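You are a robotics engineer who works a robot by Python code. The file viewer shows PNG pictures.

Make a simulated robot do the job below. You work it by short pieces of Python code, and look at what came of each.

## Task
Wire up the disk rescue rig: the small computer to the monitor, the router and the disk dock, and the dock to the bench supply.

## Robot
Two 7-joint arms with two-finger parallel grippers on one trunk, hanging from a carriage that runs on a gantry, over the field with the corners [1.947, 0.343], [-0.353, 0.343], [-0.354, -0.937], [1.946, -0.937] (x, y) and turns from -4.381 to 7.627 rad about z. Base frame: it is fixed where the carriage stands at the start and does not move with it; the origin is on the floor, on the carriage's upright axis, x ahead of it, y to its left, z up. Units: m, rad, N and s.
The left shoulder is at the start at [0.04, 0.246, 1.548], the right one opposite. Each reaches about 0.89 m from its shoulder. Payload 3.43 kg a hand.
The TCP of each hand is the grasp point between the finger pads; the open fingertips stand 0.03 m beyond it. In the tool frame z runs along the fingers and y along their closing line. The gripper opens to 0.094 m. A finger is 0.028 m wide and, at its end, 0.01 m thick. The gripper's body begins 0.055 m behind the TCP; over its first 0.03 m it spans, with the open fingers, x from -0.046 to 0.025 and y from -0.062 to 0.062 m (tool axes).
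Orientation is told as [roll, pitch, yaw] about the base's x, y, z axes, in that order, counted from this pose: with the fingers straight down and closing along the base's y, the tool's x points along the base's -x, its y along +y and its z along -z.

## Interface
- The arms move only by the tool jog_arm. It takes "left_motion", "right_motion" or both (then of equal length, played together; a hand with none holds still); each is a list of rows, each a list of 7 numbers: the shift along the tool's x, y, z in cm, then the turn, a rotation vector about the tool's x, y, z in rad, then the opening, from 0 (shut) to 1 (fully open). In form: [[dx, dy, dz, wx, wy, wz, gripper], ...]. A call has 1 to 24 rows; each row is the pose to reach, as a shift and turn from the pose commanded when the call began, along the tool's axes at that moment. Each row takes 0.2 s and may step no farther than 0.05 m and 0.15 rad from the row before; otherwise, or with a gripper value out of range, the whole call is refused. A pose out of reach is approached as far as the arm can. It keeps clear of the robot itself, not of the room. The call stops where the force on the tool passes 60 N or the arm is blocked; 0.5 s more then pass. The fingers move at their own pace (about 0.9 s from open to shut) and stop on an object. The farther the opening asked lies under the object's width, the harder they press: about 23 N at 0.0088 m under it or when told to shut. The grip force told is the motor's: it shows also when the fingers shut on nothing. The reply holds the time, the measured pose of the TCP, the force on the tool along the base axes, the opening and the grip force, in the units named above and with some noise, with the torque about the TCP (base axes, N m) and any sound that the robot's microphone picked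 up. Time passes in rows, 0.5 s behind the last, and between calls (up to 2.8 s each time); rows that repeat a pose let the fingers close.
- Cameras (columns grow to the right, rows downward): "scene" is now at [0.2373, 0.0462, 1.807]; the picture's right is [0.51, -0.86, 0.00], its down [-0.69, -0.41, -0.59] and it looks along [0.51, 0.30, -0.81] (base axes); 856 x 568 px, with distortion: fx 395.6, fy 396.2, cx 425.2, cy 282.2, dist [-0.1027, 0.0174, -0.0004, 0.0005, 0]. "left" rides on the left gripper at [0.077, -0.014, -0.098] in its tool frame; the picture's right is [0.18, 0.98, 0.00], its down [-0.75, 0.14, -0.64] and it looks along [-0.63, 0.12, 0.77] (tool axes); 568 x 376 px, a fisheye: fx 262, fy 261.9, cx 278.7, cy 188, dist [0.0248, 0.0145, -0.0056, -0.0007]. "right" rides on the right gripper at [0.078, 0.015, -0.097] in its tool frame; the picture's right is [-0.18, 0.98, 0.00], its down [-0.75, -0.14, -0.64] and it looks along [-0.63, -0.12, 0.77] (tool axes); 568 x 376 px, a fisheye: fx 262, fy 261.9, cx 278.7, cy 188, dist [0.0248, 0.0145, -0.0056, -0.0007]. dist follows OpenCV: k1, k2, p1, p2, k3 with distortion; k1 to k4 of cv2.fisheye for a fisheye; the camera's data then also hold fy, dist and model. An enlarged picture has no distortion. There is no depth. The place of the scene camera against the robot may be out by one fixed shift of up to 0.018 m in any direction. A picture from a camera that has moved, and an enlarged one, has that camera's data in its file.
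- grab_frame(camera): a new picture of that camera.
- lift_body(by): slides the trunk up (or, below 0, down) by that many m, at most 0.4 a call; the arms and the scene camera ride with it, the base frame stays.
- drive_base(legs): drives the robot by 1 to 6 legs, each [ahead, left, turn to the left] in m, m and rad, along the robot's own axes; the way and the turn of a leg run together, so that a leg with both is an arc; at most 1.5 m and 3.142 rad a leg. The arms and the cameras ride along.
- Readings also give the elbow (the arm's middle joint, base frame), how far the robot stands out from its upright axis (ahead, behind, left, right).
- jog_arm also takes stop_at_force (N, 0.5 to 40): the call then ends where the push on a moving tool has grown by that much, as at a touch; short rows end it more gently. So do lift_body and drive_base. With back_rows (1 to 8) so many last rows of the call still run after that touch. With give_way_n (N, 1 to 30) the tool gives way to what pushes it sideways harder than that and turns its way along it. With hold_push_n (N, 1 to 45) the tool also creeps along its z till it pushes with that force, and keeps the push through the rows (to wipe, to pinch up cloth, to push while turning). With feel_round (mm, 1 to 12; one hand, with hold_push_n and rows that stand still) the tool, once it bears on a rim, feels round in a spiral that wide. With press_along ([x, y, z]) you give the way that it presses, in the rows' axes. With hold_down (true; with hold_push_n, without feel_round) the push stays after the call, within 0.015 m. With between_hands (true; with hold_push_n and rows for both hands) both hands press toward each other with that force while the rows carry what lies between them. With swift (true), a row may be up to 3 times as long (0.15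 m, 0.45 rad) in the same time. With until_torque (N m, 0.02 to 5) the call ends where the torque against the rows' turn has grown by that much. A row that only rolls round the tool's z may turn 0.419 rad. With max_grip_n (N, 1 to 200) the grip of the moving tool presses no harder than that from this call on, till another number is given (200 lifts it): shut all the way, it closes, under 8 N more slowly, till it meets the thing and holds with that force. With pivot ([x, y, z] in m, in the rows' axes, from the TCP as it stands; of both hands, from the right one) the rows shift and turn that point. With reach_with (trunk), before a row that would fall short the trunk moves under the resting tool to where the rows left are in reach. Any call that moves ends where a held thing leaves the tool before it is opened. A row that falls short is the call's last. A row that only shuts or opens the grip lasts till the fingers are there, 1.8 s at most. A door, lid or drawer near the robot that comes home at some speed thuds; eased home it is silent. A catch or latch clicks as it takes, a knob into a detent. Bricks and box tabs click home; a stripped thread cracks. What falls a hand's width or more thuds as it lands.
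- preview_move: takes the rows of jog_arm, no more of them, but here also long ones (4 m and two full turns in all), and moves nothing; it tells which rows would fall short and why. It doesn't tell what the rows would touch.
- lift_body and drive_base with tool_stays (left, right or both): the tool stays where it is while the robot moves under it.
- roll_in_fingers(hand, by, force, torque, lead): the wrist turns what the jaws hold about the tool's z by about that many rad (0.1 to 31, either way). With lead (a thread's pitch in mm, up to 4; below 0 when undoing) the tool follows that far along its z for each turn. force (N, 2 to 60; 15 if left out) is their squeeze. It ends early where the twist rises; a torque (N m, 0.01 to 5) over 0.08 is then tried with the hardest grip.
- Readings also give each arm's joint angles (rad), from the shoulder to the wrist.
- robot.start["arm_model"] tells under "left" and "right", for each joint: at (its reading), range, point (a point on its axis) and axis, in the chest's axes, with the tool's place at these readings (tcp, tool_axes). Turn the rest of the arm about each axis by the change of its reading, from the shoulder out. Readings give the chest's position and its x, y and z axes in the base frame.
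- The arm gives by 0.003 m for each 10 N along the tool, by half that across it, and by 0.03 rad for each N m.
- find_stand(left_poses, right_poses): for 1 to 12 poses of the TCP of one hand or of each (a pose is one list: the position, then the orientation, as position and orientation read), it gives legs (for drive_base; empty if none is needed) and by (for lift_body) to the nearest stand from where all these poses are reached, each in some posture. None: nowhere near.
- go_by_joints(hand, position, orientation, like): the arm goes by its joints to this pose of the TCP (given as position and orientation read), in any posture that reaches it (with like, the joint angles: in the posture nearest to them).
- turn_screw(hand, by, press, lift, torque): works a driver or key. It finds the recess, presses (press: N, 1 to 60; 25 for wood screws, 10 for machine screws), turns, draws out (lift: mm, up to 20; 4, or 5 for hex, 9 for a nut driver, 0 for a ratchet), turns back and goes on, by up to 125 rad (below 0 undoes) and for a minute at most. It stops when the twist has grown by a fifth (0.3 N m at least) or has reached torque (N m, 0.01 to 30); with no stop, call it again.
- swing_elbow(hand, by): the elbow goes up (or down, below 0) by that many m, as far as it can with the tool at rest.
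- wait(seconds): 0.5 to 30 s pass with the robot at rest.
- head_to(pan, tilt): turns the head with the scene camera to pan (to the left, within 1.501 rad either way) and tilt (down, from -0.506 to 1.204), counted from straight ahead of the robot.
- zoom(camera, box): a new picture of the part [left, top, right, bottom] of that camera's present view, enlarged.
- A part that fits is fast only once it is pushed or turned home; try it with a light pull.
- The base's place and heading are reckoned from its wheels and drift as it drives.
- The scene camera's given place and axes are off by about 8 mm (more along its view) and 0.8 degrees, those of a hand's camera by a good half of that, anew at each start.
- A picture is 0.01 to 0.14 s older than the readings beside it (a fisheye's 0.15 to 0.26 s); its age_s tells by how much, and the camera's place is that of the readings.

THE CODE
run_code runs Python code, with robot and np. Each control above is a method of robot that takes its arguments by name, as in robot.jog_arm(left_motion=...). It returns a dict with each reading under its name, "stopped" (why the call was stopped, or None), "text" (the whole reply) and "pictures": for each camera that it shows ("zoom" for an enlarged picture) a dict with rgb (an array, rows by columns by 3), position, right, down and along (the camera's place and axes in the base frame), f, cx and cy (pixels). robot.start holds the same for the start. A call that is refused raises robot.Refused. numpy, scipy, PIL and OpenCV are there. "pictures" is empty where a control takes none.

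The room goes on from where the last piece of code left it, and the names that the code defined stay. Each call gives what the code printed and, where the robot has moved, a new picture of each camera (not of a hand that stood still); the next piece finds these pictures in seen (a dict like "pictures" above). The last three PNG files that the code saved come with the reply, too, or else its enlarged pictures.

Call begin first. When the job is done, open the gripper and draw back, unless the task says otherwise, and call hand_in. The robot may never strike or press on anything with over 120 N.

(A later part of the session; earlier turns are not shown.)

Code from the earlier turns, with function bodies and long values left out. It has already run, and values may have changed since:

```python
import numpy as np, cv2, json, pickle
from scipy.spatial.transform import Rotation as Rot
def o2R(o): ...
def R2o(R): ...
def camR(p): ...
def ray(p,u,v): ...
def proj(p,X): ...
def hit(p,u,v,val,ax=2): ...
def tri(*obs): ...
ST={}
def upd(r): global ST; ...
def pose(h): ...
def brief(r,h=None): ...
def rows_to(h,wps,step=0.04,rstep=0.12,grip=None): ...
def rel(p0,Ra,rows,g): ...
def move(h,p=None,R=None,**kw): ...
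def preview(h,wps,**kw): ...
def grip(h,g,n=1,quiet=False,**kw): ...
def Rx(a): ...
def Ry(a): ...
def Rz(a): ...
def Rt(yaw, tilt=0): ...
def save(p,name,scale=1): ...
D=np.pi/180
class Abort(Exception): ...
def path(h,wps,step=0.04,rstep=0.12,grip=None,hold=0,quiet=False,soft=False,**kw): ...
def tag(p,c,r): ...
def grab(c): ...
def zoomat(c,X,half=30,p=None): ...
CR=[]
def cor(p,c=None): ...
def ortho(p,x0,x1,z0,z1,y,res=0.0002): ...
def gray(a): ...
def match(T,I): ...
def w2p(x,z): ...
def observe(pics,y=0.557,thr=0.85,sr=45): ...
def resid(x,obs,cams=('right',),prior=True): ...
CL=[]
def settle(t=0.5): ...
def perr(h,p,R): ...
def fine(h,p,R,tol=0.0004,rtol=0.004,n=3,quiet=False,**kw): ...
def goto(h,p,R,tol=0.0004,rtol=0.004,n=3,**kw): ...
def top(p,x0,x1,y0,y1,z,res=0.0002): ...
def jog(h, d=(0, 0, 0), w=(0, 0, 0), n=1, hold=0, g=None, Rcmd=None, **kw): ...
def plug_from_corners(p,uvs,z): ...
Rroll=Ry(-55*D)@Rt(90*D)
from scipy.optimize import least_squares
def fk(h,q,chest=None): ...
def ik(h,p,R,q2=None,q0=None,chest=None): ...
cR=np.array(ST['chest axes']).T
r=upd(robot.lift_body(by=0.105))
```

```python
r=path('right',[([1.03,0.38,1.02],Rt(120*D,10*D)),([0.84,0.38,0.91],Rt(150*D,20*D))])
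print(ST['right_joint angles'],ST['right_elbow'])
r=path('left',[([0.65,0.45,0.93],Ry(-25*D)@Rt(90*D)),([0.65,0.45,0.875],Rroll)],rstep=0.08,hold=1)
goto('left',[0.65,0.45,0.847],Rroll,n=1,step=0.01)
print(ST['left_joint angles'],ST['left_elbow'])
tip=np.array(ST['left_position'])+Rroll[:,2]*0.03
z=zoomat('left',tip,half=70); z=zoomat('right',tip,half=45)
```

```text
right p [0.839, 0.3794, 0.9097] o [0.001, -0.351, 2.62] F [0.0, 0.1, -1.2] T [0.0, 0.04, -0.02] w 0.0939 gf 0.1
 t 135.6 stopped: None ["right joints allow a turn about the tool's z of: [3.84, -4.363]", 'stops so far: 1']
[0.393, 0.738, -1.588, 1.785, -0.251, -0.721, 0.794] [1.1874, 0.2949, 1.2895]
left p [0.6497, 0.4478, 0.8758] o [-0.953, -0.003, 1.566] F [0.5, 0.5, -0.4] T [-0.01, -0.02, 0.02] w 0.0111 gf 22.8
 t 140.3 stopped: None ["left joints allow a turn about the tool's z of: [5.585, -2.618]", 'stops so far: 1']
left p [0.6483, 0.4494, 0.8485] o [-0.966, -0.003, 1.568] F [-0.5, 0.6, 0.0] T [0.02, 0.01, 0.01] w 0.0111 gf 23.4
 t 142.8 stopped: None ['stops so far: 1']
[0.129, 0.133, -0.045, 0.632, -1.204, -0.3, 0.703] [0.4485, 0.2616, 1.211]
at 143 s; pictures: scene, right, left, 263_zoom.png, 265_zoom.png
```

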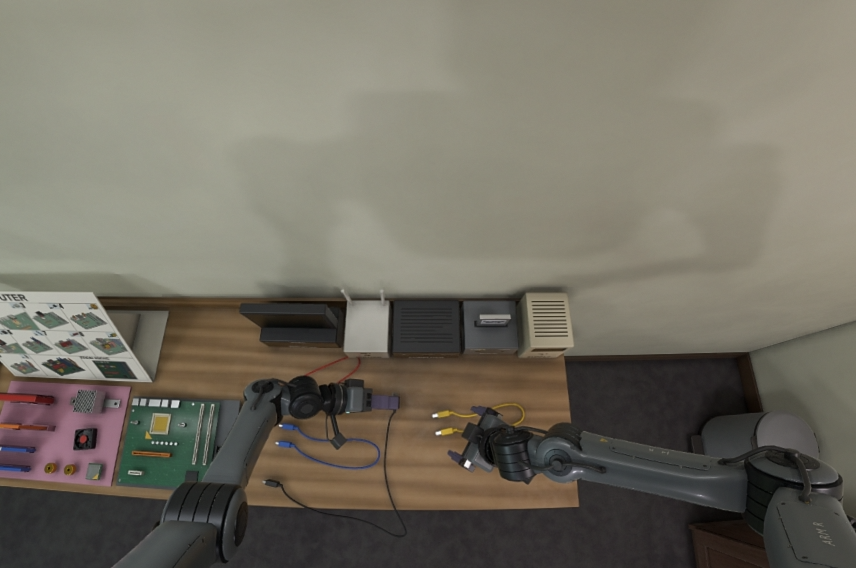

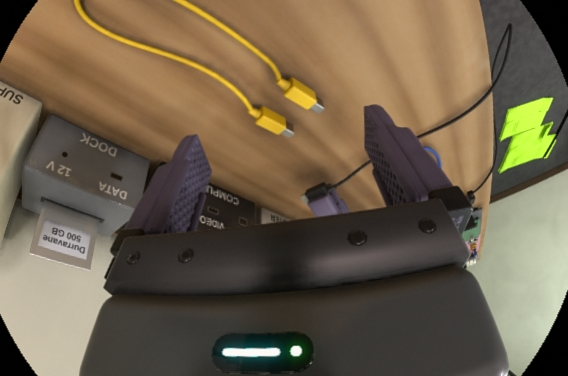

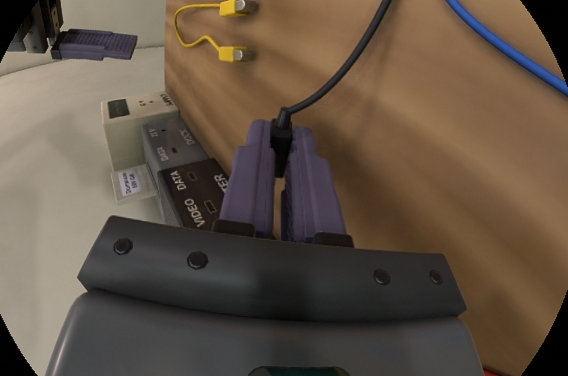

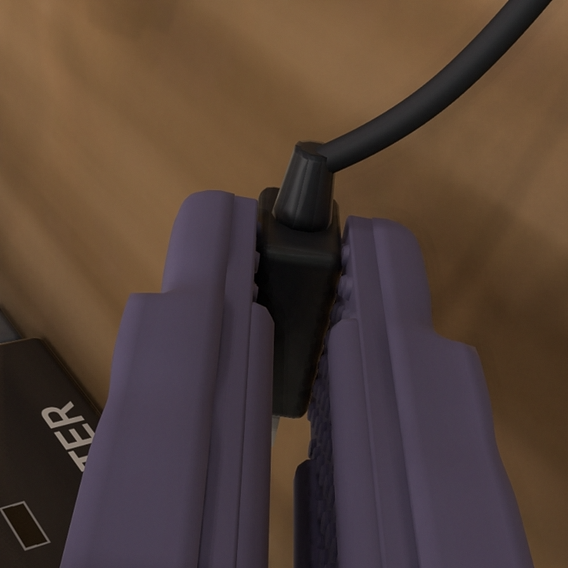

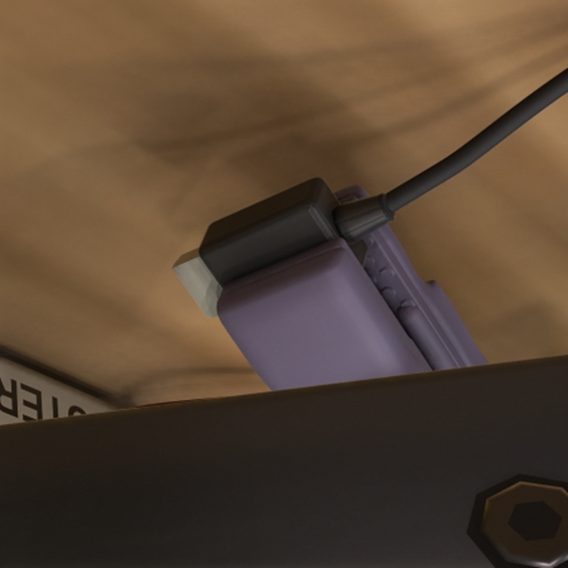

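```python
r=jog('left',(0,0,-0.024),n=20,stop_at_force=2.5); brief(r,'left')
r=jog('left',(0,0,0.0025),n=1,hold=1); brief(r,'left')
grip('left',0.175,n=3)
tip=np.array(ST['left_position'])+Rroll[:,2]*0.03
z=zoomat('right',tip,half=45)
r=jog('left',(-0.025,0,0.001),n=8,hold=1); brief(r,'left')
z=zoomat('left',tip,half=70); z=zoomat('right',tip,half=45)
```

```text
left p [0.6492, 0.4497, 0.8291] o [-0.966, -0.002, 1.567] F [-0.5, -0.1, 0.5] T [0.0, 0.01, 0.0] w 0.0111 gf 23.0
 t 146.8 stopped: stopped in row 17 (left hand): the force on the tool changed by as much as was asked; the commanded pose now lies on the row's line, as far along as the tool got ["left joints allow a turn about the tool's z of: [5.585, -3.142]", 'stops so far: 1', "stopped in row 17 (left hand): the force on the tool changed by as much as was asked; the commanded pose now lies on the row's line, as far along as the tool got"]
left p [0.6494, 0.4502, 0.8343] o [-0.965, -0.002, 1.566] F [-0.3, -1.1, -0.1] T [-0.02, -0.03, 0.0] w 0.0111 gf 22.9
 t 147.6 stopped: None ["left joints allow a turn about the tool's z of: [5.585, -2.967]", 'stops so far: 1']
left p [0.6498, 0.4504, 0.8342] o [-0.965, -0.002, 1.566] F [0.5, 0.1, -0.6] T [-0.01, 0.02, -0.02] w 0.0157 gf 0.0
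 t 148.7 stopped: None ["left joints allow a turn about the tool's z of: [5.585, -2.967]", 'stops so far: 1']
left p [0.6248, 0.4514, 0.8345] o [-0.965, -0.002, 1.566] F [0.4, 0.2, 0.7] T [-0.01, -0.03, -0.02] w 0.0157 gf 0.1
 t 150.9 stopped: None ["left joints allow a turn about the tool's z of: [5.585, -3.142]", 'stops so far: 1']
at 151 s; pictures: scene, left, 271_zoom.png, 274_zoom.png, 276_zoom.png
```

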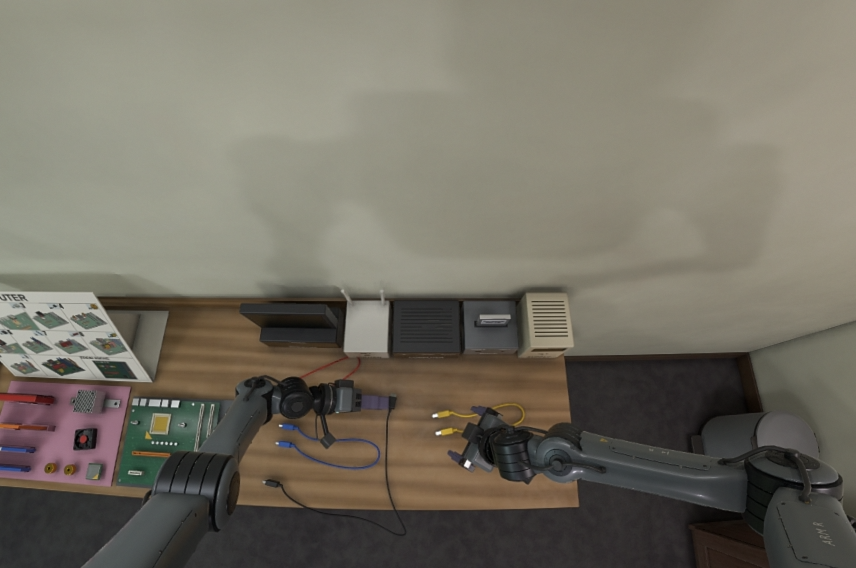

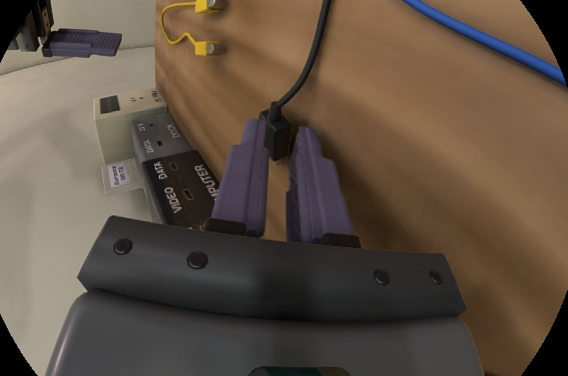

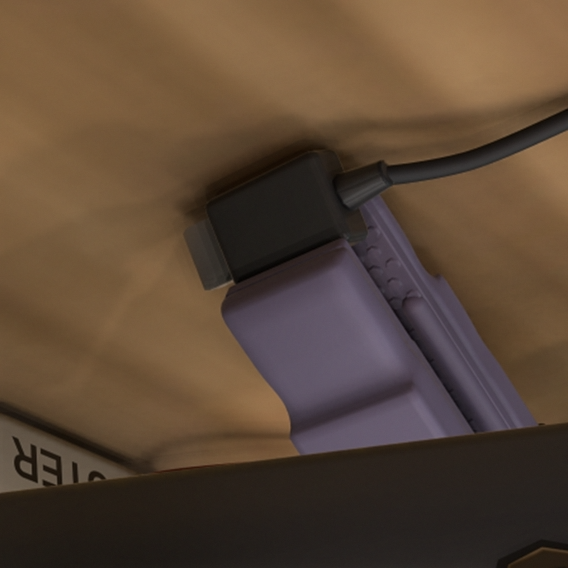

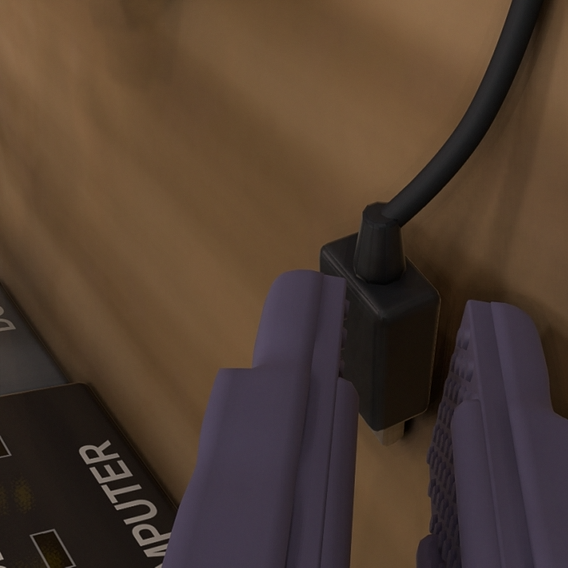

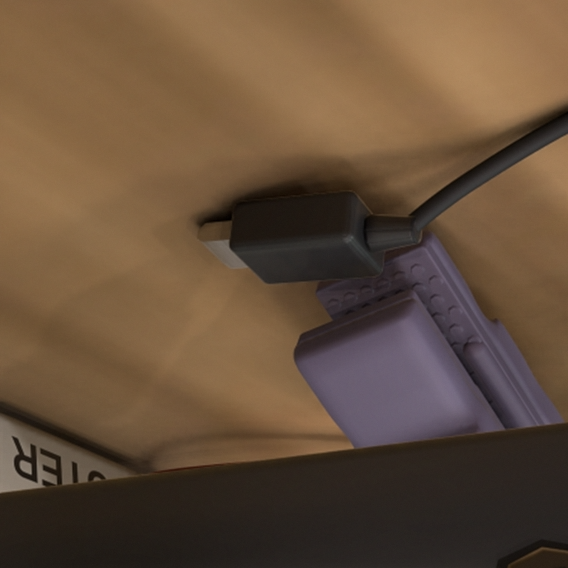

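```python
r=path('left',[([0.61,0.45,0.86],Rroll),([0.66,0.45,0.90],Rt(90*D))],rstep=0.1)
grip('left',0.6,n=2); settle()
X=[0.672,0.45,0.806]
zl=zoomat('left',X,half=45)
r=move('right',[0.80,0.45,0.87],Rt(175*D,25*D)); settle()
zr=zoomat('right',X,half=40)
```

```text
left p [0.657, 0.4484, 0.8986] o [0.001, 0.003, 1.574] F [0.2, 0.1, 0.1] T [0.02, 0.05, 0.0] w 0.0157 gf 0.1
 t 153.6 stopped: None ["left joints allow a turn about the tool's z of: [6.109, -2.618]", 'stops so far: 1']
left p [0.6586, 0.4491, 0.8991] o [0.001, 0.003, 1.574] F [-0.5, 0.4, 0.1] T [0.02, -0.03, 0.0] w 0.0561 gf 0.0
 t 154.6 stopped: None ["left joints allow a turn about the tool's z of: [6.109, -2.618]", 'stops so far: 1']
right p [0.8009, 0.4485, 0.8703] o [0.003, -0.44, 3.056] F [0.8, -0.3, 0.0] T [-0.03, 0.0, 0.0] w 0.0939 gf 0.0
 t 156.3 stopped: None ["right joints allow a turn about the tool's z of: [4.014, -4.189]", 'stops so far: 1']
at 157 s; pictures: scene, right, left, 282_zoom.png, 286_zoom.png
```

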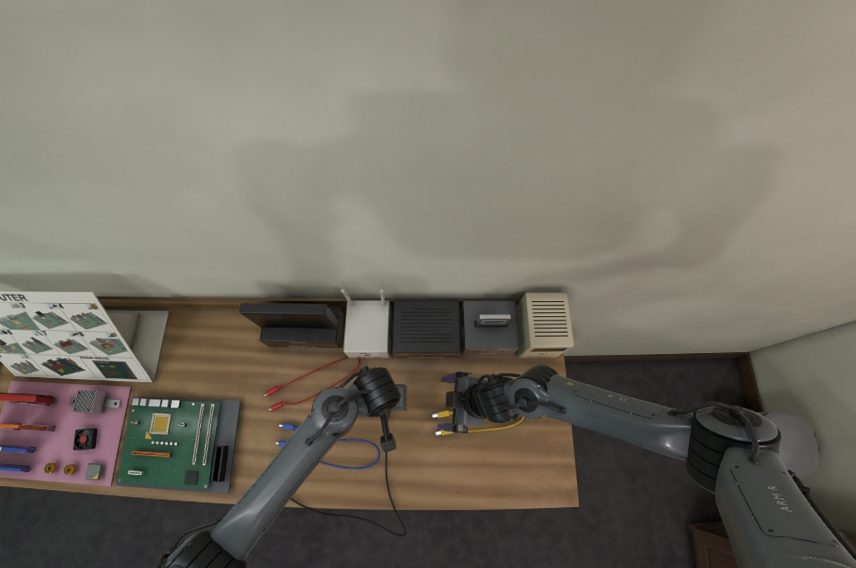

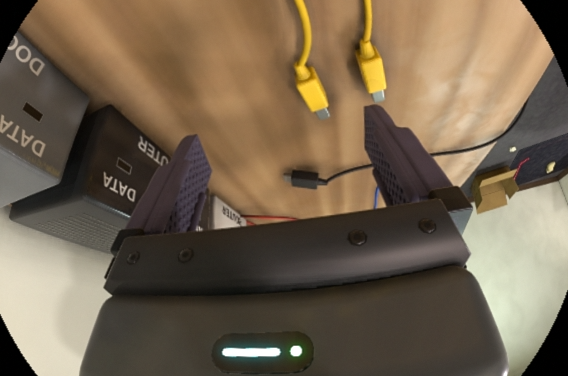

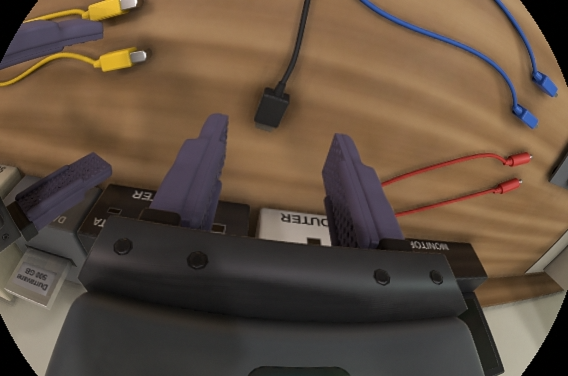

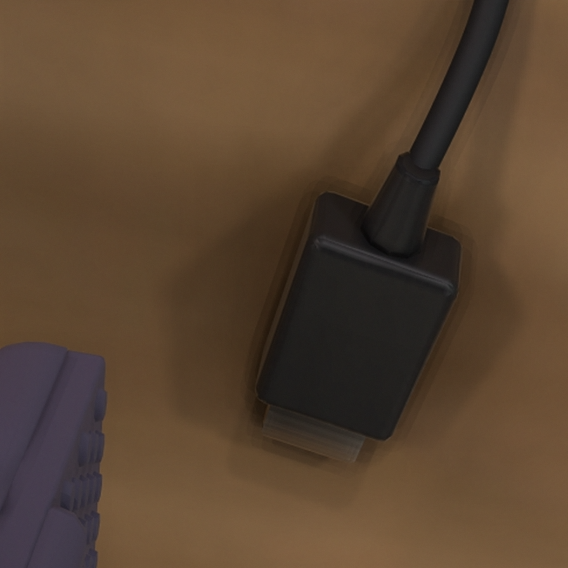

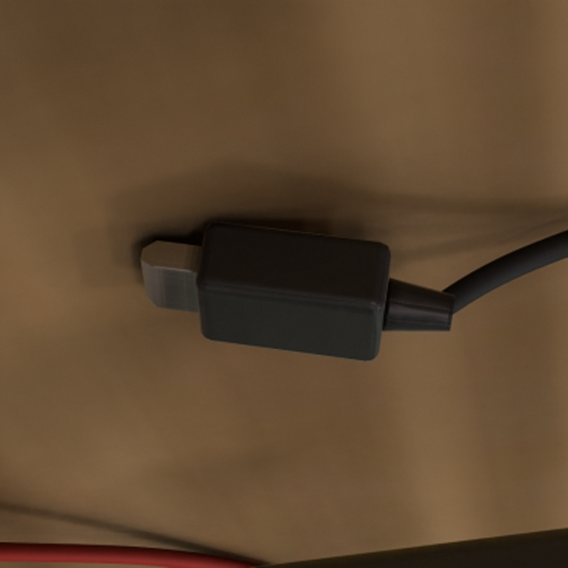

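```python
lib7=r'''
# plug frame: x = toward the tip, y = wide way, z = thin way; origin: middle of the body's front face (mm in dims)
DIM={'black':dict(L=26,W=20,T=11,r=1.3,bw=14,bt=4.5,bl=9.5,ch=1.5,rl=11,r0=3.9,r1=2.7)}
_sph=np.array([[np.cos(a)*np.cos(b),np.sin(a)*np.cos(b),np.sin(b)] for b in np.linspace(0,np.pi/2,5) for a in np.linspace(0,np.pi/2,5)])
def parts(d):
    S=[(sx,sy,sz) for sx in(-1,1) for sy in(-1,1) for sz in(-1,1)]
    th=np.linspace(0,2*np.pi,32,endpoint=False); ring=lambda x,r: np.c_[np.full(32,x),r*np.cos(th),r*np.sin(th)]
    if d.get('round'):
        body=np.vstack([ring(x,d['W']/2-q) for x,q in [(0,d['r']),(-0.3*d['r'],0.3*d['r']),(-d['r'],0),(-d['L']+d['r'],0),(-d['L']+0.3*d['r'],0.3*d['r']),(-d['L'],d['r'])]])
        blade=np.vstack([ring(0,d['bw']/2),ring(d['bl']-d['ch'],d['bw']/2),ring(d['bl'],d['bw']/2-d.get('cw',d['ch']))])
    else:
        h=np.array([d['L'],d['W'],d['T']])/2-d['r']
        body=np.vstack([(h+_sph*d['r'])*s for s in S])+[-d['L']/2,0,0]
        cw=d.get('cw',d['ch'])
        blade=np.array([[x,sy*(d['bw']/2-c),sz*(d['bt']/2-c)] for x,c in[(0,0),(d['bl']-d['ch'],0),(d['bl'],cw)] for sy in(-1,1) for sz in(-1,1)])
    rel_=np.vstack([ring(-d['L'],d['r0']),ring(-d['L']-d['rl'],d['r1'])])
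    return [body/1000,blade/1000,rel_/1000]
def pR(yaw,pitch=0,roll=0): return Rz(yaw)@Ry(-pitch)@Rx(roll)   # pitch>0: nose up
def angs(R):
    y,p,r=Rot.from_matrix(R).as_euler('ZYX'); return np.array([y,-p,r])/D
def outline(p,d,t,R,sp=5):
    P=parts(d); UV=[proj(p,q@R.T+t) for q in P]; H=[cv2.convexHull(u.astype(np.float32),returnPoints=False).ravel() for u in UV]
    polys=[u[h].astype(np.float32) for u,h in zip(UV,H)]; out=[]
    c=R.T@(p['position']-t)
    for k in range(3):
        cen=polys[k].mean(0); acc=0
        for i,j in zip(H[k],np.roll(H[k],-1)):
            e=UV[k][j]-UV[k][i]; l=np.linalg.norm(e)
            if l<1e-6: continue
            n=np.array([e[1],-e[0]])/l
            if n@(UV[k][i]-cen)<0: n=-n
            s=acc
            while s<l:
                a=s/l; uv=UV[k][i]+a*e; s+=sp
                if any(cv2.pointPolygonTest(polys[m],(float(uv[0]),float(uv[1])),True)>-3 for m in range(3) if m!=k): continue
                out.append((k,i,j,a,uv,n))
            acc=s-l
    return out,polys
def fmask(p):
    a=cv2.GaussianBlur(p['rgb'].astype(np.float32),(0,0),2); r,g,b=a[...,0],a[...,1],a[...,2]
    m=((r>g*1.06+1)&(b>g*1.0+1)&(b<g*1.9)&(r<g*1.7)).astype(np.uint8)
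    m=cv2.morphologyEx(m,cv2.MORPH_OPEN,np.ones((5,5),np.uint8))
    return cv2.dilate(m,np.ones((7,7),np.uint8))>0
from scipy.ndimage import map_coordinates
def edges(p,ol,rng,mask,thr=1.0):
    if '_lab' not in p: p['_lab']=cv2.GaussianBlur(cv2.cvtColor(np.sqrt(p['rgb'].astype(np.float32)/255),cv2.COLOR_RGB2Lab),(0,0),1.0)
    I=p['_lab']; Hh,Ww=I.shape[:2]; s=np.arange(-rng,rng+0.01,0.5); res=[]
    for k,i,j,a,uv,n in ol:
        if not(3<uv[0]<Ww-4 and 3<uv[1]<Hh-4): continue
        if mask is not None and mask[int(uv[1]),int(uv[0])]: continue
        pts=uv+s[:,None]*n; tv=np.array([-n[1],n[0]])
        pr=np.mean([np.stack([map_coordinates(I[...,c],[(pts+o*tv)[:,1],(pts+o*tv)[:,0]],order=1,mode='nearest') for c in range(3)],1) for o in(-1.5,0,1.5)],0)
        g=np.linalg.norm(np.gradient(pr,axis=0),axis=1)*2
        gw=g*np.exp(-0.5*(s/rng)**2); m=int(np.argmax(gw))
        if g[m]<thr or m in(0,len(s)-1): continue
        res.append((k,i,j,a,uv+s[m]*n,n))
    return res
def fitplug(pics,d,t,R,free=(),rngs=(12,8,5,3,3),masks=None,slack=0.0,fixrot=(),verbose=True,prior=None):
    d=dict(d); t=np.array(t,float); sh=np.zeros((len(pics),3)); pics=[dict(p) for p in pics]; pos0=[np.array(p['position']) for p in pics]
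    masks=[fmask(p) for p in pics] if masks is None else masks
    for rng in rngs:
        E=[edges(p,outline(p,d,t,R)[0],rng,m) for p,m in zip(pics,masks)]
        def f(x):
            dd=dict(d)
            for q,k in enumerate(free): dd[k]=d[k]+x[6+q]
            P=parts(dd); Rn=R@Rot.from_rotvec(x[3:6]/30).as_matrix(); tn=t+x[:3]/1000; out=[]
            S=sh+x[6+len(free):].reshape(-1,3)/1000 if slack else sh
            for p,e,s_,p0 in zip(pics,E,S,pos0):
                if not e: continue
                X=np.array([P[k][i]*(1-a)+P[k][j]*a for k,i,j,a,_,_ in e])@Rn.T+tn
                uv=proj(dict(p,position=p0+s_),X); out.append(((uv-np.array([q[4] for q in e]))*np.array([q[5] for q in e])).sum(1))
            out.append(x*0.02)
            for k in fixrot: out.append([x[3+k]*50])
            if slack: out.append(S.ravel()/slack*0.7)
            if prior: out.append(prior(tn,Rn))
            return np.concatenate(out)
        s=least_squares(f,np.zeros(6+len(free)+(3*len(pics) if slack else 0)),loss='cauchy',f_scale=max(0.8,rng/4))
        x=s.x; t=t+x[:3]/1000; R=R@Rot.from_rotvec(x[3:6]/30).as_matrix()
        for q,k in enumerate(free): d[k]=d[k]+x[6+q]
        if slack:
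            sh=sh+x[6+len(free):].reshape(-1,3)/1000
            for p,s_,p0 in zip(pics,sh,pos0): p['position']=p0+s_
    n=sum(len(e) for e in E)
    if verbose: print('fit t',t,'yaw/pitch/roll',np.round(angs(R),1),'n',[len(e) for e in E],'med|e| %.2f'%np.median(np.abs(s.fun[:n])),{k:round(d[k],2) for k in free},np.round(sh*1000,1).tolist() if slack else '')
    return t,R,d,pics,E
def draw(p,d,t,R,E=None,extra=None,rot=False):
    im=np.ascontiguousarray((255*(p['rgb']/255.)**0.7).astype(np.uint8))
    if d is not None:
        ol,polys=outline(p,d,t,R,sp=4)
        for o in ol: cv2.circle(im,tuple(int(round(v)) for v in o[4]),0,(0,255,0),-1)
    for o in (E or []): cv2.circle(im,tuple(int(round(v)) for v in o[4]),0,(255,0,0),-1)
    if extra is not None:
        for u,v in proj(p,extra): cv2.drawMarker(im,(int(round(u)),int(round(v))),(0,255,255),cv2.MARKER_CROSS,7,1)
    return im
def show(fit,name='fit.png',extra=None):
    t,R,d,pics,E=fit; save(np.hstack([draw(p,d,t,R,e,extra)[:568] for p,e in zip(pics,E)]),name)
'''
open('lib7.py','w').write(lib7); exec(lib7)
a,b=cor(zl),cor(zr)
T1=tri((a,310,449),(b,147,283)); T2=tri((a,419,167),(b,451,311)); print(T1,T2)
ax=T1[0]-T2[0]; print(np.linalg.norm(ax),np.arctan2(ax[1],ax[0])/D,np.arcsin(ax[2]/np.linalg.norm(ax))/D)
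ax/=np.linalg.norm(ax)
F=fitplug([a,b],DIM['black'],T1[0]-ax*0.0095,pR(np.arctan2(ax[1],ax[0]),np.arcsin(ax[2])),slack=0.001,free=('L','W','T','bl','rl','r0','r1','bw'),rngs=(15,10,6,4,3,3))
show(F)
```

```text
(array([0.6649, 0.473 , 0.8028]), [0.0007, 0.0007]) (array([0.6582, 0.4296, 0.8133]), [0.001, 0.001])
0.045091553373213564 81.30004772772389 -13.426194612198914
fit t [0.6639 0.4655 0.8027] yaw/pitch/roll [ 81.  -15.7   1.5] n [161, 155] med|e| 0.28 {'L': np.float64(26.75), 'W': np.float64(18.58), 'T': np.float64(11.35), 'bl': np.float64(9.47), 'rl': np.float64(10.05), 'r0': np.float64(3.88), 'r1': np.float64(2.62), 'bw': np.float64(13.29)} [[0.2, -0.7, 0.7], [-0.2, 1.9, -0.7]]
at 157 s; pictures: fit.png
```

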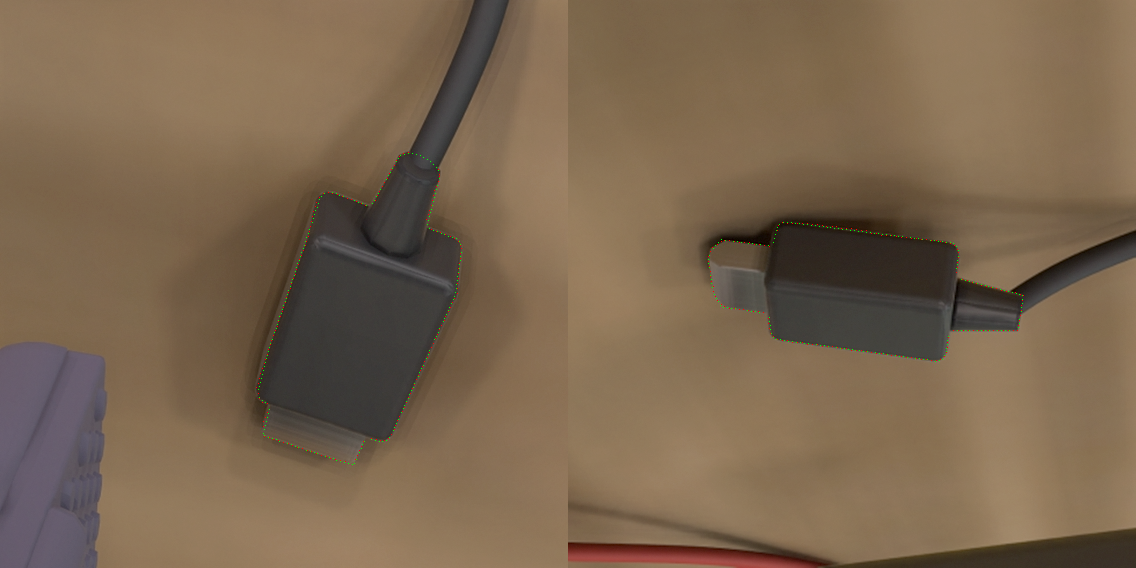

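```python
t,R,d,_,_=F
DIM['black']=dict(d)
for k in ('L','W','T','bl','rl','r0','r1','bw'): DIM['black'][k]=float(d[k])*0.975
yaw=angs(R)[0]*D
g=t-0.018*np.array([np.cos(yaw),np.sin(yaw),0])
r=move('right',[0.86,0.43,0.90],Rt(160*D,25*D))
goto('left',[g[0],g[1],0.86],Rt(yaw),grip=0.38,n=1,hold=1)
goto('left',[g[0],g[1],0.8345],Rt(yaw),n=1,step=0.008)
r=jog('left',(0,0,-0.008),n=8,stop_at_force=2.5); brief(r,'left')
r=jog('left',(0,0,0.001),hold=1); brief(r,'left')
zl=zoomat('left',t,half=50)
grip('left',0.0,n=2)
zl2=zoomat('left',t,half=50)
r=jog('left',(0,0,0.035),n=4,hold=1); brief(r,'left')
```

```text
right p [0.856, 0.4315, 0.9027] o [0.0, -0.433, 2.789] F [-0.1, 0.5, 0.2] T [-0.05, 0.0, -0.02] w 0.0939 gf 0.1
 t 157.9 stopped: None ["right joints allow a turn about the tool's z of: [3.84, -4.189]", 'stops so far: 1']
left p [0.6595, 0.446, 0.8598] o [0.0, 0.005, 1.412] F [0.4, -0.4, 0.0] T [-0.03, 0.0, -0.02] w 0.036 gf 0.0
 t 160.3 stopped: None ['stops so far: 1']
left p [0.6624, 0.447, 0.8344] o [0.005, 0.0, 1.413] F [-0.3, 0.6, -0.1] T [-0.02, 0.0, 0.03] w 0.036 gf 0.0
 t 163.1 stopped: None ['stops so far: 1']
left p [0.6631, 0.4482, 0.8299] o [0.003, 0.0, 1.413] F [0.2, 0.2, 0.3] T [0.0, -0.03, 0.01] w 0.036 gf 0.1
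 t 164.9 stopped: stopped in row 7 (left hand): the force on the tool changed by as much as was asked; the commanded pose now lies on the row's line, as far along as the tool got ["left joints allow a turn about the tool's z of: [5.76, -2.094]", 'stops so far: 1', "stopped in row 7 (left hand): the force on the tool changed by as much as was asked; the commanded pose now lies on the row's line, as far along as the tool got"]
left p [0.662, 0.447, 0.8315] o [0.005, 0.0, 1.413] F [-0.2, -0.4, -0.1] T [0.0, 0.04, -0.01] w 0.036 gf 0.1
 t 165.4 stopped: None ["left joints allow a turn about the tool's z of: [5.76, -2.094]", 'stops so far: 1']
left p [0.6625, 0.4469, 0.8314] o [0.005, 0.0, 1.413] F [-0.2, -0.1, -0.8] T [0.02, -0.01, -0.01] w 0.019 gf 23.1
 t 166.5 stopped: None ["left joints allow a turn about the tool's z of: [5.76, -2.094]", 'stops so far: 1']
left p [0.663, 0.4473, 0.8669] o [0.005, 0.0, 1.413] F [-0.2, 0.5, -0.7] T [-0.01, -0.04, 0.0] w 0.019 gf 22.7
 t 167.9 stopped: None ["left joints allow a turn about the tool's z of: [5.76, -2.443]", 'stops so far: 1']
at 168 s; pictures: scene, right, left, 300_zoom.png, 303_zoom.png
```

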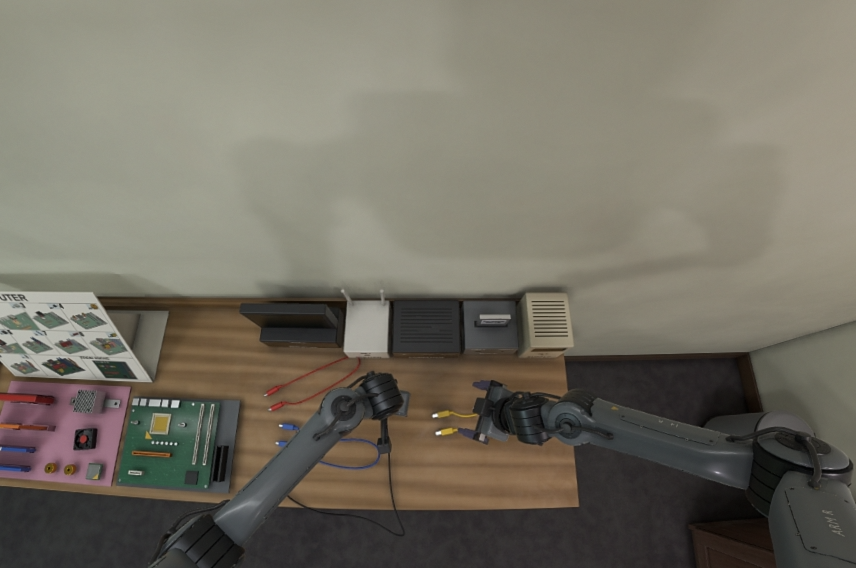

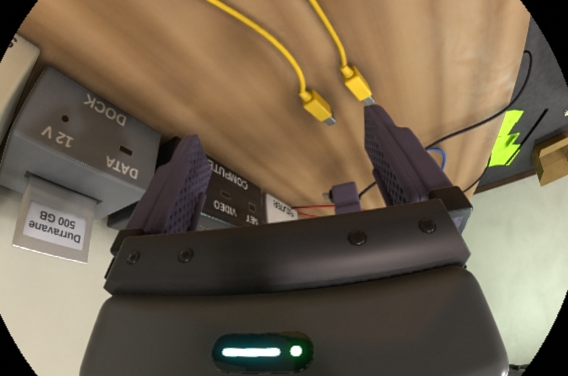

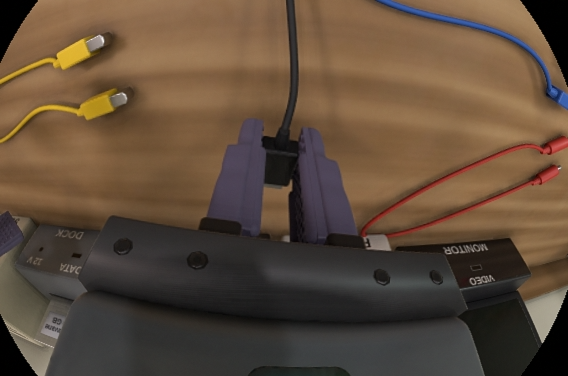

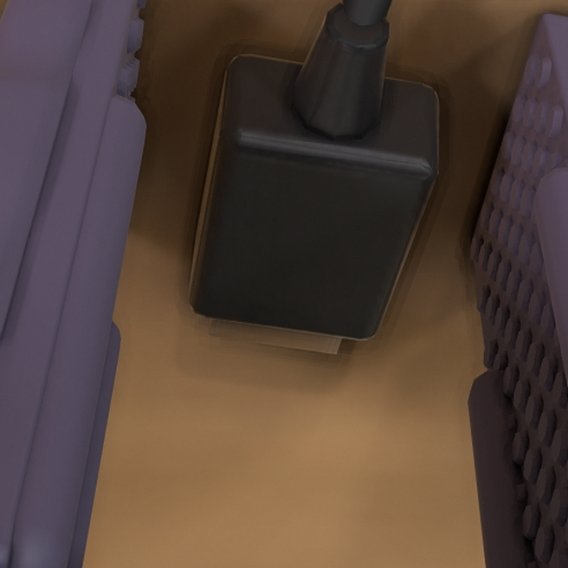

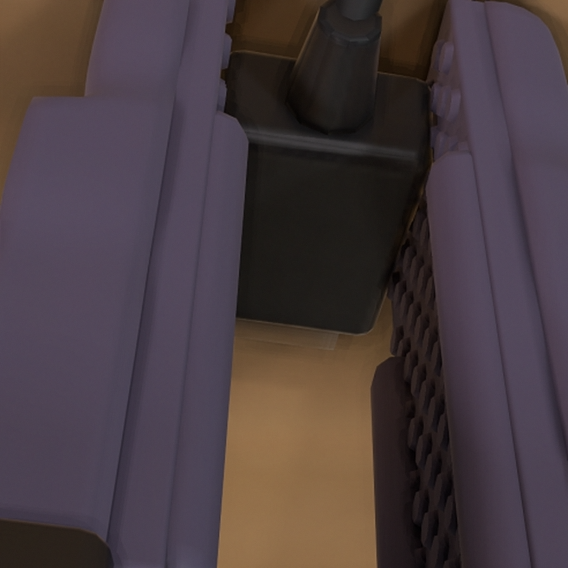

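```python
DIM['black'].update(L=27,W=19,T=11.2,bl=9.5,rl=10,r0=3.9,r1=2.6,bw=13.5)
lib8=r'''
MOUNT={}
def predcam(h,p,R):
    m=MOUNT[h]; q=dict(m); q['position']=np.array(p)+R@m['position']
    for k in('right','down','along'): q[k]=R@m[k]
    return q
def setmount(h,ws):
    m={k:v for k,v in ws[0].items() if k in('f','fy','cx','cy','dist','model')}
    m['position']=np.mean([w['tR'].T@(w['position']-w['tp']) for w in ws],0)
    for k in('right','down','along'): m[k]=np.mean([w['tR'].T@w[k] for w in ws],0)
    MOUNT[h]=m
def tool_for(tip,Rp,hold,d):
    # hold=(t,R) of the plug in the tool frame; returns the TCP pose that puts the blade's tip at `tip`
    R=Rp@hold[1].T; o=np.array(tip)-Rp[:,0]*d['bl']/1000
    return o-R@hold[0],R
def plug_now(h,hold):
    p,R=pose(h); return p+R@hold[0],R@hold[1]
'''
open('lib8.py','w').write(lib8); exec(lib8)
setmount('left',[w for w,z in CL]); setmount('right',[w for w,z in CR]); print(MOUNT['left']['position'],MOUNT['right']['position'])
Rg=Rt(yaw); hold=(np.array([-0.0185,0,0.026]),Rg.T@pR(yaw,-15.7*D))
SK=np.array([0.7447,0.5606,0.8385])
p,Rr=tool_for(SK-[0,0.03,0],pR(90*D),hold,DIM['black']); print(p,R2o(Rr)/D)
preview('left',[(p,Rr)])
for c in [([0.86,0.47,0.865],160,38),([0.86,0.48,0.865],165,38),([0.87,0.49,0.865],170,38)]:
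    q=predcam('right',c[0],Rt(c[1]*D,c[2]*D)); print(q['position'],proj(q,[SK,SK-[0,0.03,0],SK-[0,0.08,0]]).round().tolist())
    preview('right',[(c[0],Rt(c[1]*D,c[2]*D))])
```

```text
[ 0.0773 -0.0138 -0.0966] [ 0.0777  0.0148 -0.0976]
[0.7447 0.4963 0.8585] [  0.  -15.7  90. ]
every row is in reach
[0.9689 0.4146 0.8941] [[252.0, 194.0], [277.0, 189.0], [325.0, 178.0]]
every row is in reach
[0.9733 0.4343 0.8941] [[248.0, 194.0], [275.0, 188.0], [325.0, 178.0]]
every row is in reach
[0.9869 0.4544 0.8941] [[249.0, 194.0], [277.0, 189.0], [326.0, 180.0]]
every row is in reach
at 168 s; pictures: scene
```

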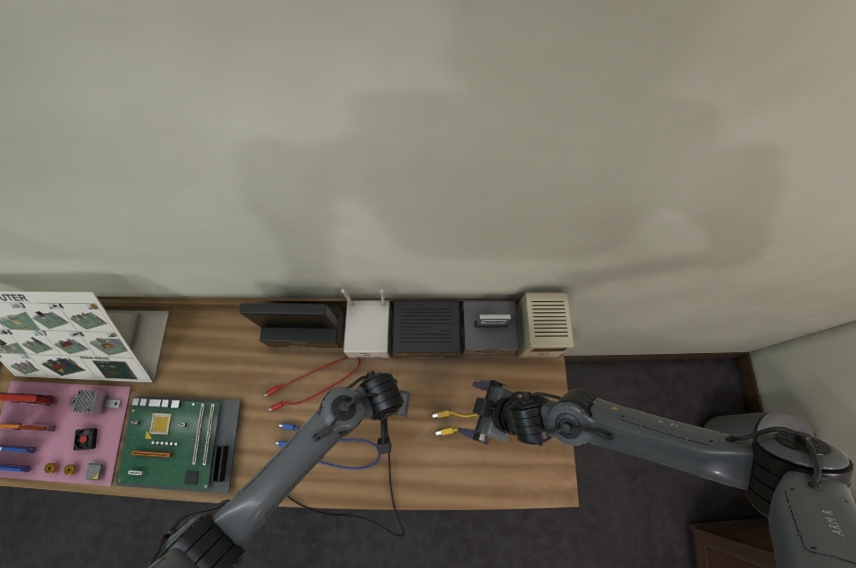

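```python
move('right',[0.865,0.475,0.868],Rt(165*D,38*D))
goto('left',p,Rr,step=0.02,n=1)
zl=zoomat('left',SK-[0,0.03,0],half=60); zr=zoomat('right',SK-[0,0.035,0],half=48)
```

```text
right p [0.8661, 0.4752, 0.8678] o [0.001, -0.661, 2.881] F [-0.9, 0.5, -0.7] T [0.01, 0.02, 0.0] w 0.0939 gf 0.0
 t 169.0 stopped: None ["right joints allow a turn about the tool's z of: [3.84, -4.014]", 'stops so far: 1']
left p [0.7435, 0.496, 0.8595] o [-0.002, -0.275, 1.568] F [0.4, 0.0, -0.5] T [-0.03, 0.0, 0.03] w 0.019 gf 23.3
 t 172.0 stopped: None ['stops so far: 1']
at 172 s; pictures: scene, right, left, 317_zoom.png, 319_zoom.png
```

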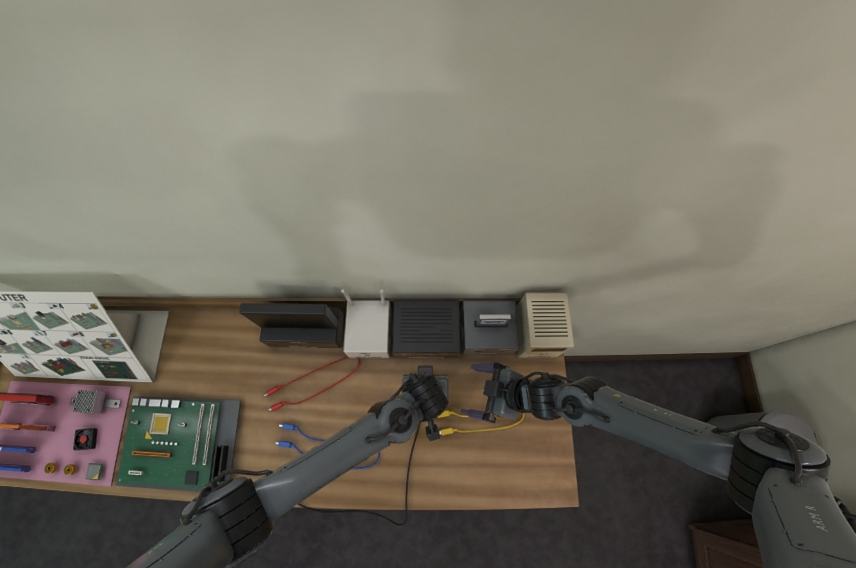

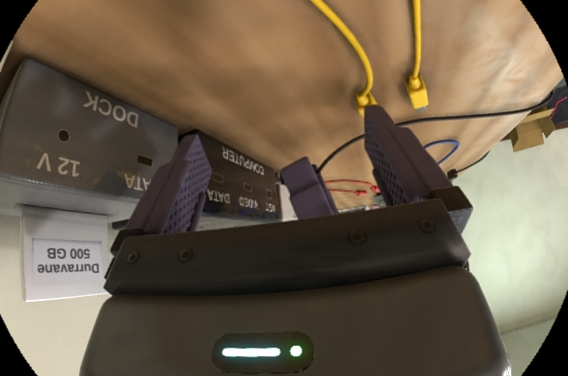

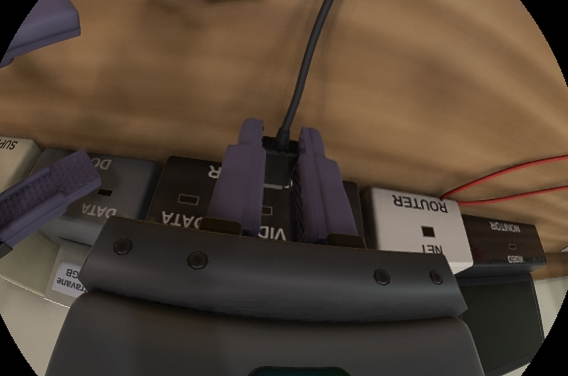

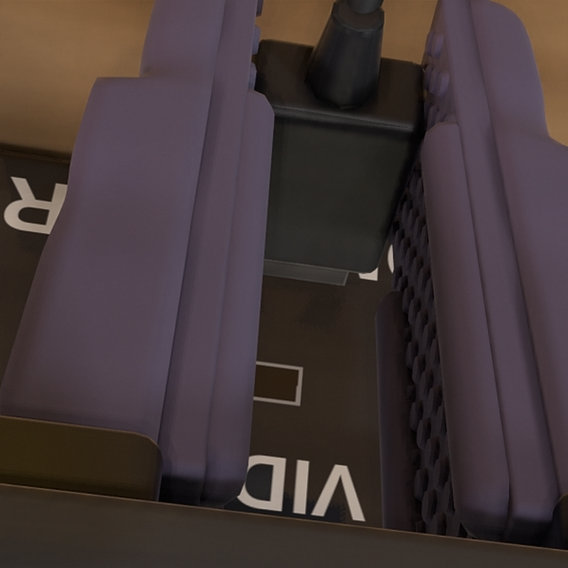

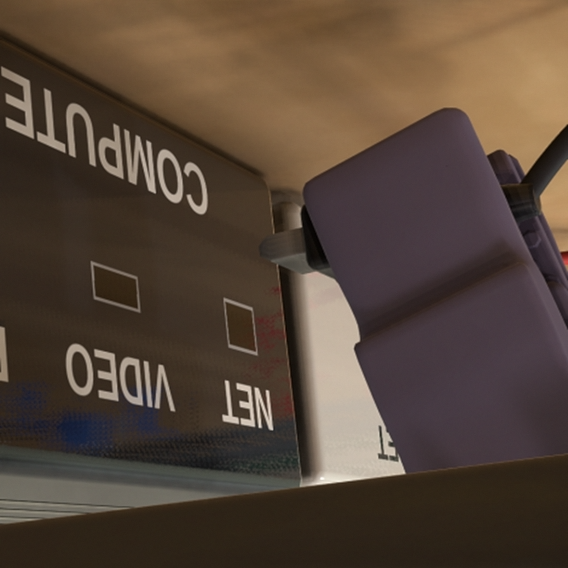

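```python
lib9=r'''
RIM={'VIDEO':(15.6,6.2),'NET':(13.6,9.6),'DATA':(13.6,6.0)}
def findrim(p,S,kind,sr=0.006,excl=None,dbg=None):
    res=0.0001; w,h=RIM[kind]; hx=w/2000+0.0015; hz=h/2000+0.0015
    a=(S[0]-hx-sr,S[0]+hx+sr,S[2]-hz-sr,S[2]+hz+sr,S[1])
    im=ortho(p,*a,res); m=fmask(p)
    if excl is not None: m=m|excl
    M=1-(ortho(dict(p,rgb=m.astype(np.uint8)*255),*a,res)>60).astype(np.float32)
    g=np.log(cv2.cvtColor(im,cv2.COLOR_RGB2GRAY).astype(np.float32)+10)
    nx,nz=int(hx/res),int(hz/res); X,Z=np.meshgrid(np.arange(-nx,nx+1)*res*1000,np.arange(-nz,nz+1)*res*1000)
    dd=np.maximum(np.abs(X)-w/2,np.abs(Z)-h/2)
    on=(np.abs(dd)<0.25).astype(np.float32); ins=((dd<-0.6)&(dd>-1.2)).astype(np.float32); out=((dd>0.6)&(dd<1.2)).astype(np.float32)
    def mean(T): return cv2.matchTemplate(g*M,T,cv2.TM_CCORR)/(cv2.matchTemplate(M,T,cv2.TM_CCORR)+0.05*T.sum())
    def c(T): return cv2.matchTemplate(g*M,T,cv2.TM_CCORR),cv2.matchTemplate(M,T,cv2.TM_CCORR)
    (a1,n1),(a2,n2),(a3,n3)=c(on),c(ins),c(out)
    s=(a1/(n1+1e-3)-(0.5*a2/(n2+1e-3)+0.5*a3/(n3+1e-3) if not kind.endswith('w') else a2/(n2+1e-3)))*np.sqrt(np.clip(np.minimum(n1/on.sum(),np.minimum(n2/ins.sum(),n3/out.sum())),0,1))
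    s=cv2.GaussianBlur(s,(0,0),1); _,mx,_,(u,v)=cv2.minMaxLoc(s)
    Xs=np.array([a[0]+(u+nx)*res,S[1],a[3]-(v+nz)*res])
    if dbg is not None:
        im=np.ascontiguousarray((255*(im/255.)**0.6*(0.5+0.5*M[...,None])).astype(np.uint8))
        cv2.rectangle(im,(int(u+nx-w*5),int(v+nz-h*5)),(int(u+nx+w*5),int(v+nz+h*5)),(0,255,0),1); dbg.append(im)
    return proj(p,Xs)[0],mx
def anchor(pics,uvs):
    S,e=tri(*[(p,*uv) for p,uv in zip(pics,uvs)]); out=[]
    for p,uv in zip(pics,uvs):
        o,dv=ray(p,*uv); v=S-o; out.append(dict(p,position=o+v-dv*(dv@v)))
    return S,e,out
def rimpts(S,kind):
    w,h=RIM[kind]; return np.array([S+np.array([a*w/2000,0,b*h/2000]) for a in(-1,1) for b in(-1,1)])
'''
open('lib9.py','w').write(lib9); exec(lib9)
dbg=[]
a,b=cor(zl),cor(zr)
u1,m1=findrim(a,SK,'VIDEO',dbg=dbg); u2,m2=findrim(b,SK,'VIDEO',sr=0.006,dbg=dbg); print(u1,m1,u2,m2)
save(np.hstack(dbg),'rim.png',2)
S,e,(a,b)=anchor([a,b],[u1,u2]); print(S,e)
t0,R0_=plug_now('left',hold); print(t0,angs(R0_))
print(tri((a,347,285),(b,277,274)), t0+R0_@np.array([0.008,0.00675,0.00225]))
save(np.hstack([draw(x,DIM['black'],t0,R0_,extra=rimpts(S,'VIDEO')) for x in (a,b)]),'init.png')
```

```text
[247.804  379.3986] 0.6044232249259949 [115.6123 287.3047] 0.7417514324188232
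[0.7458 0.5572 0.837 ] [0.0006, 0.0006]
[0.7436 0.5209 0.8395] [89.8088  0.0564 -0.1103]
(array([0.7361, 0.5302, 0.8374]), [0.0009, 0.0009]) [0.7369 0.5289 0.8417]
at 172 s; pictures: rim.png, init.png
```

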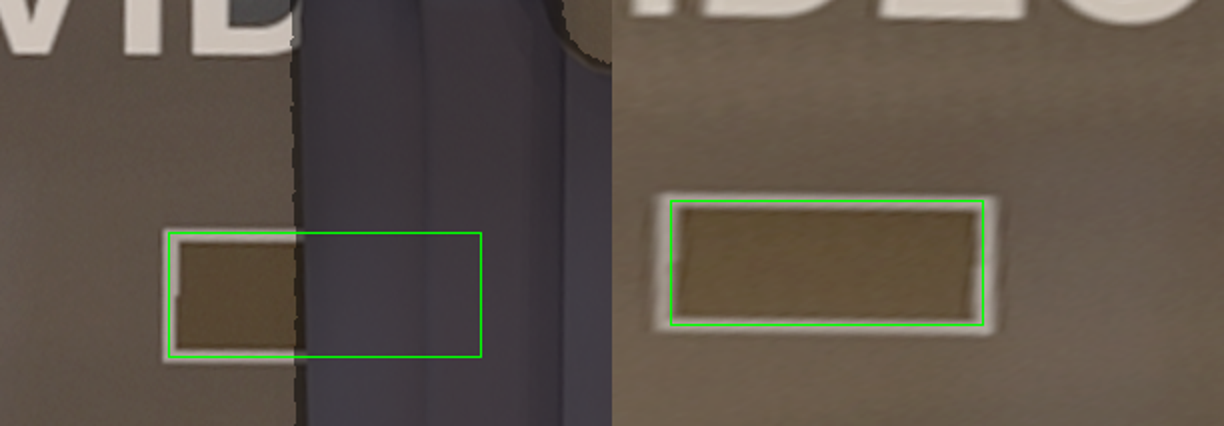

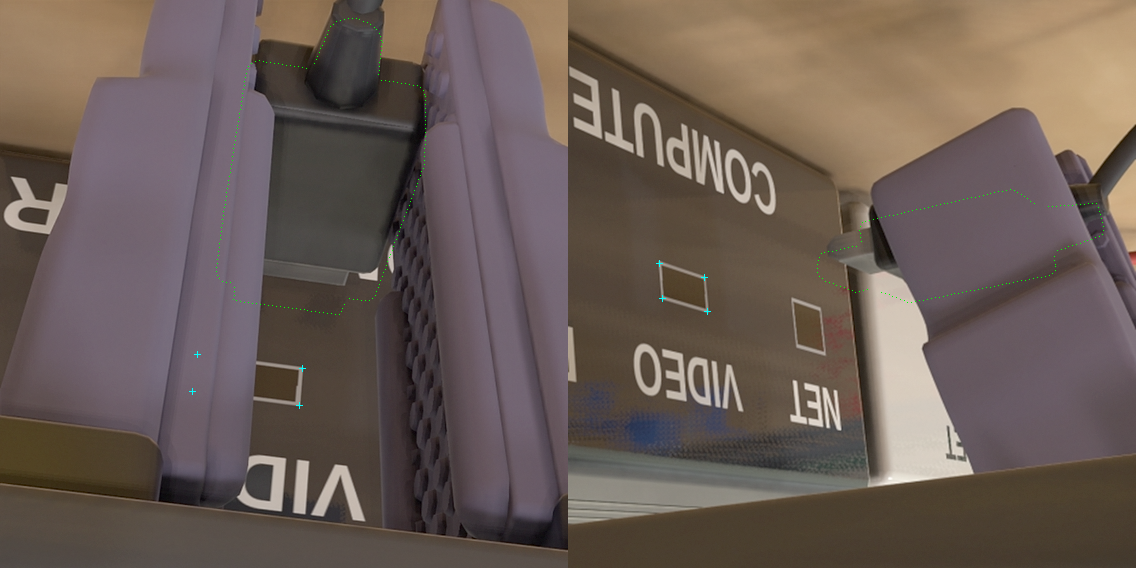

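```python
F=fitplug([a,b],DIM['black'],t0+[0,0,-0.0037],R0_,fixrot=(0,2),rngs=(10,7,5,3,3))
show(F,extra=rimpts(S,'VIDEO'))
t,R=F[:2]; tip=t+R[:,0]*DIM['black']['bl']/1000; print('tip-S',(tip-S)*1000)
```

```text
fit t [0.7437 0.5188 0.8369] yaw/pitch/roll [90.  -3.6 -0.1] n [68, 36] med|e| 0.49 {} 
tip-S [ -2.1758 -28.8924  -0.6239]
at 172 s; pictures: fit.png
```

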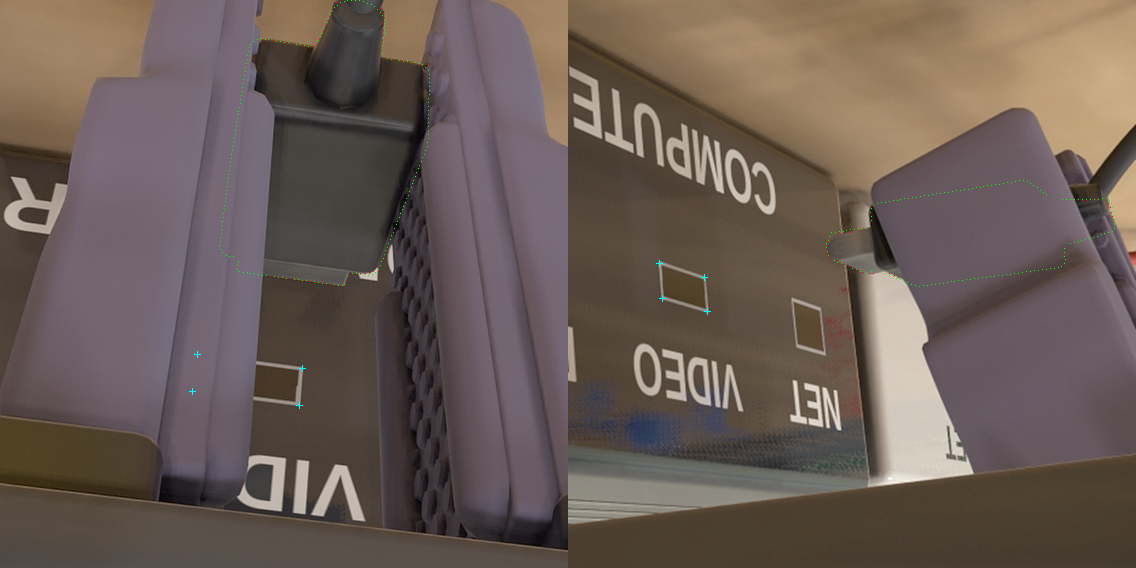

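```python
def bright(p,g=0.6): return (255*(p['rgb']/255.)**g).astype(np.uint8)
zl=zoomat('left',t-R[:,0]*0.016,half=50); zr=zoomat('right',t-R[:,0]*0.014,half=32)
save(np.hstack([bright(zl),bright(zr)]),'b.png')
```

```text
at 172 s; pictures: b.png
```

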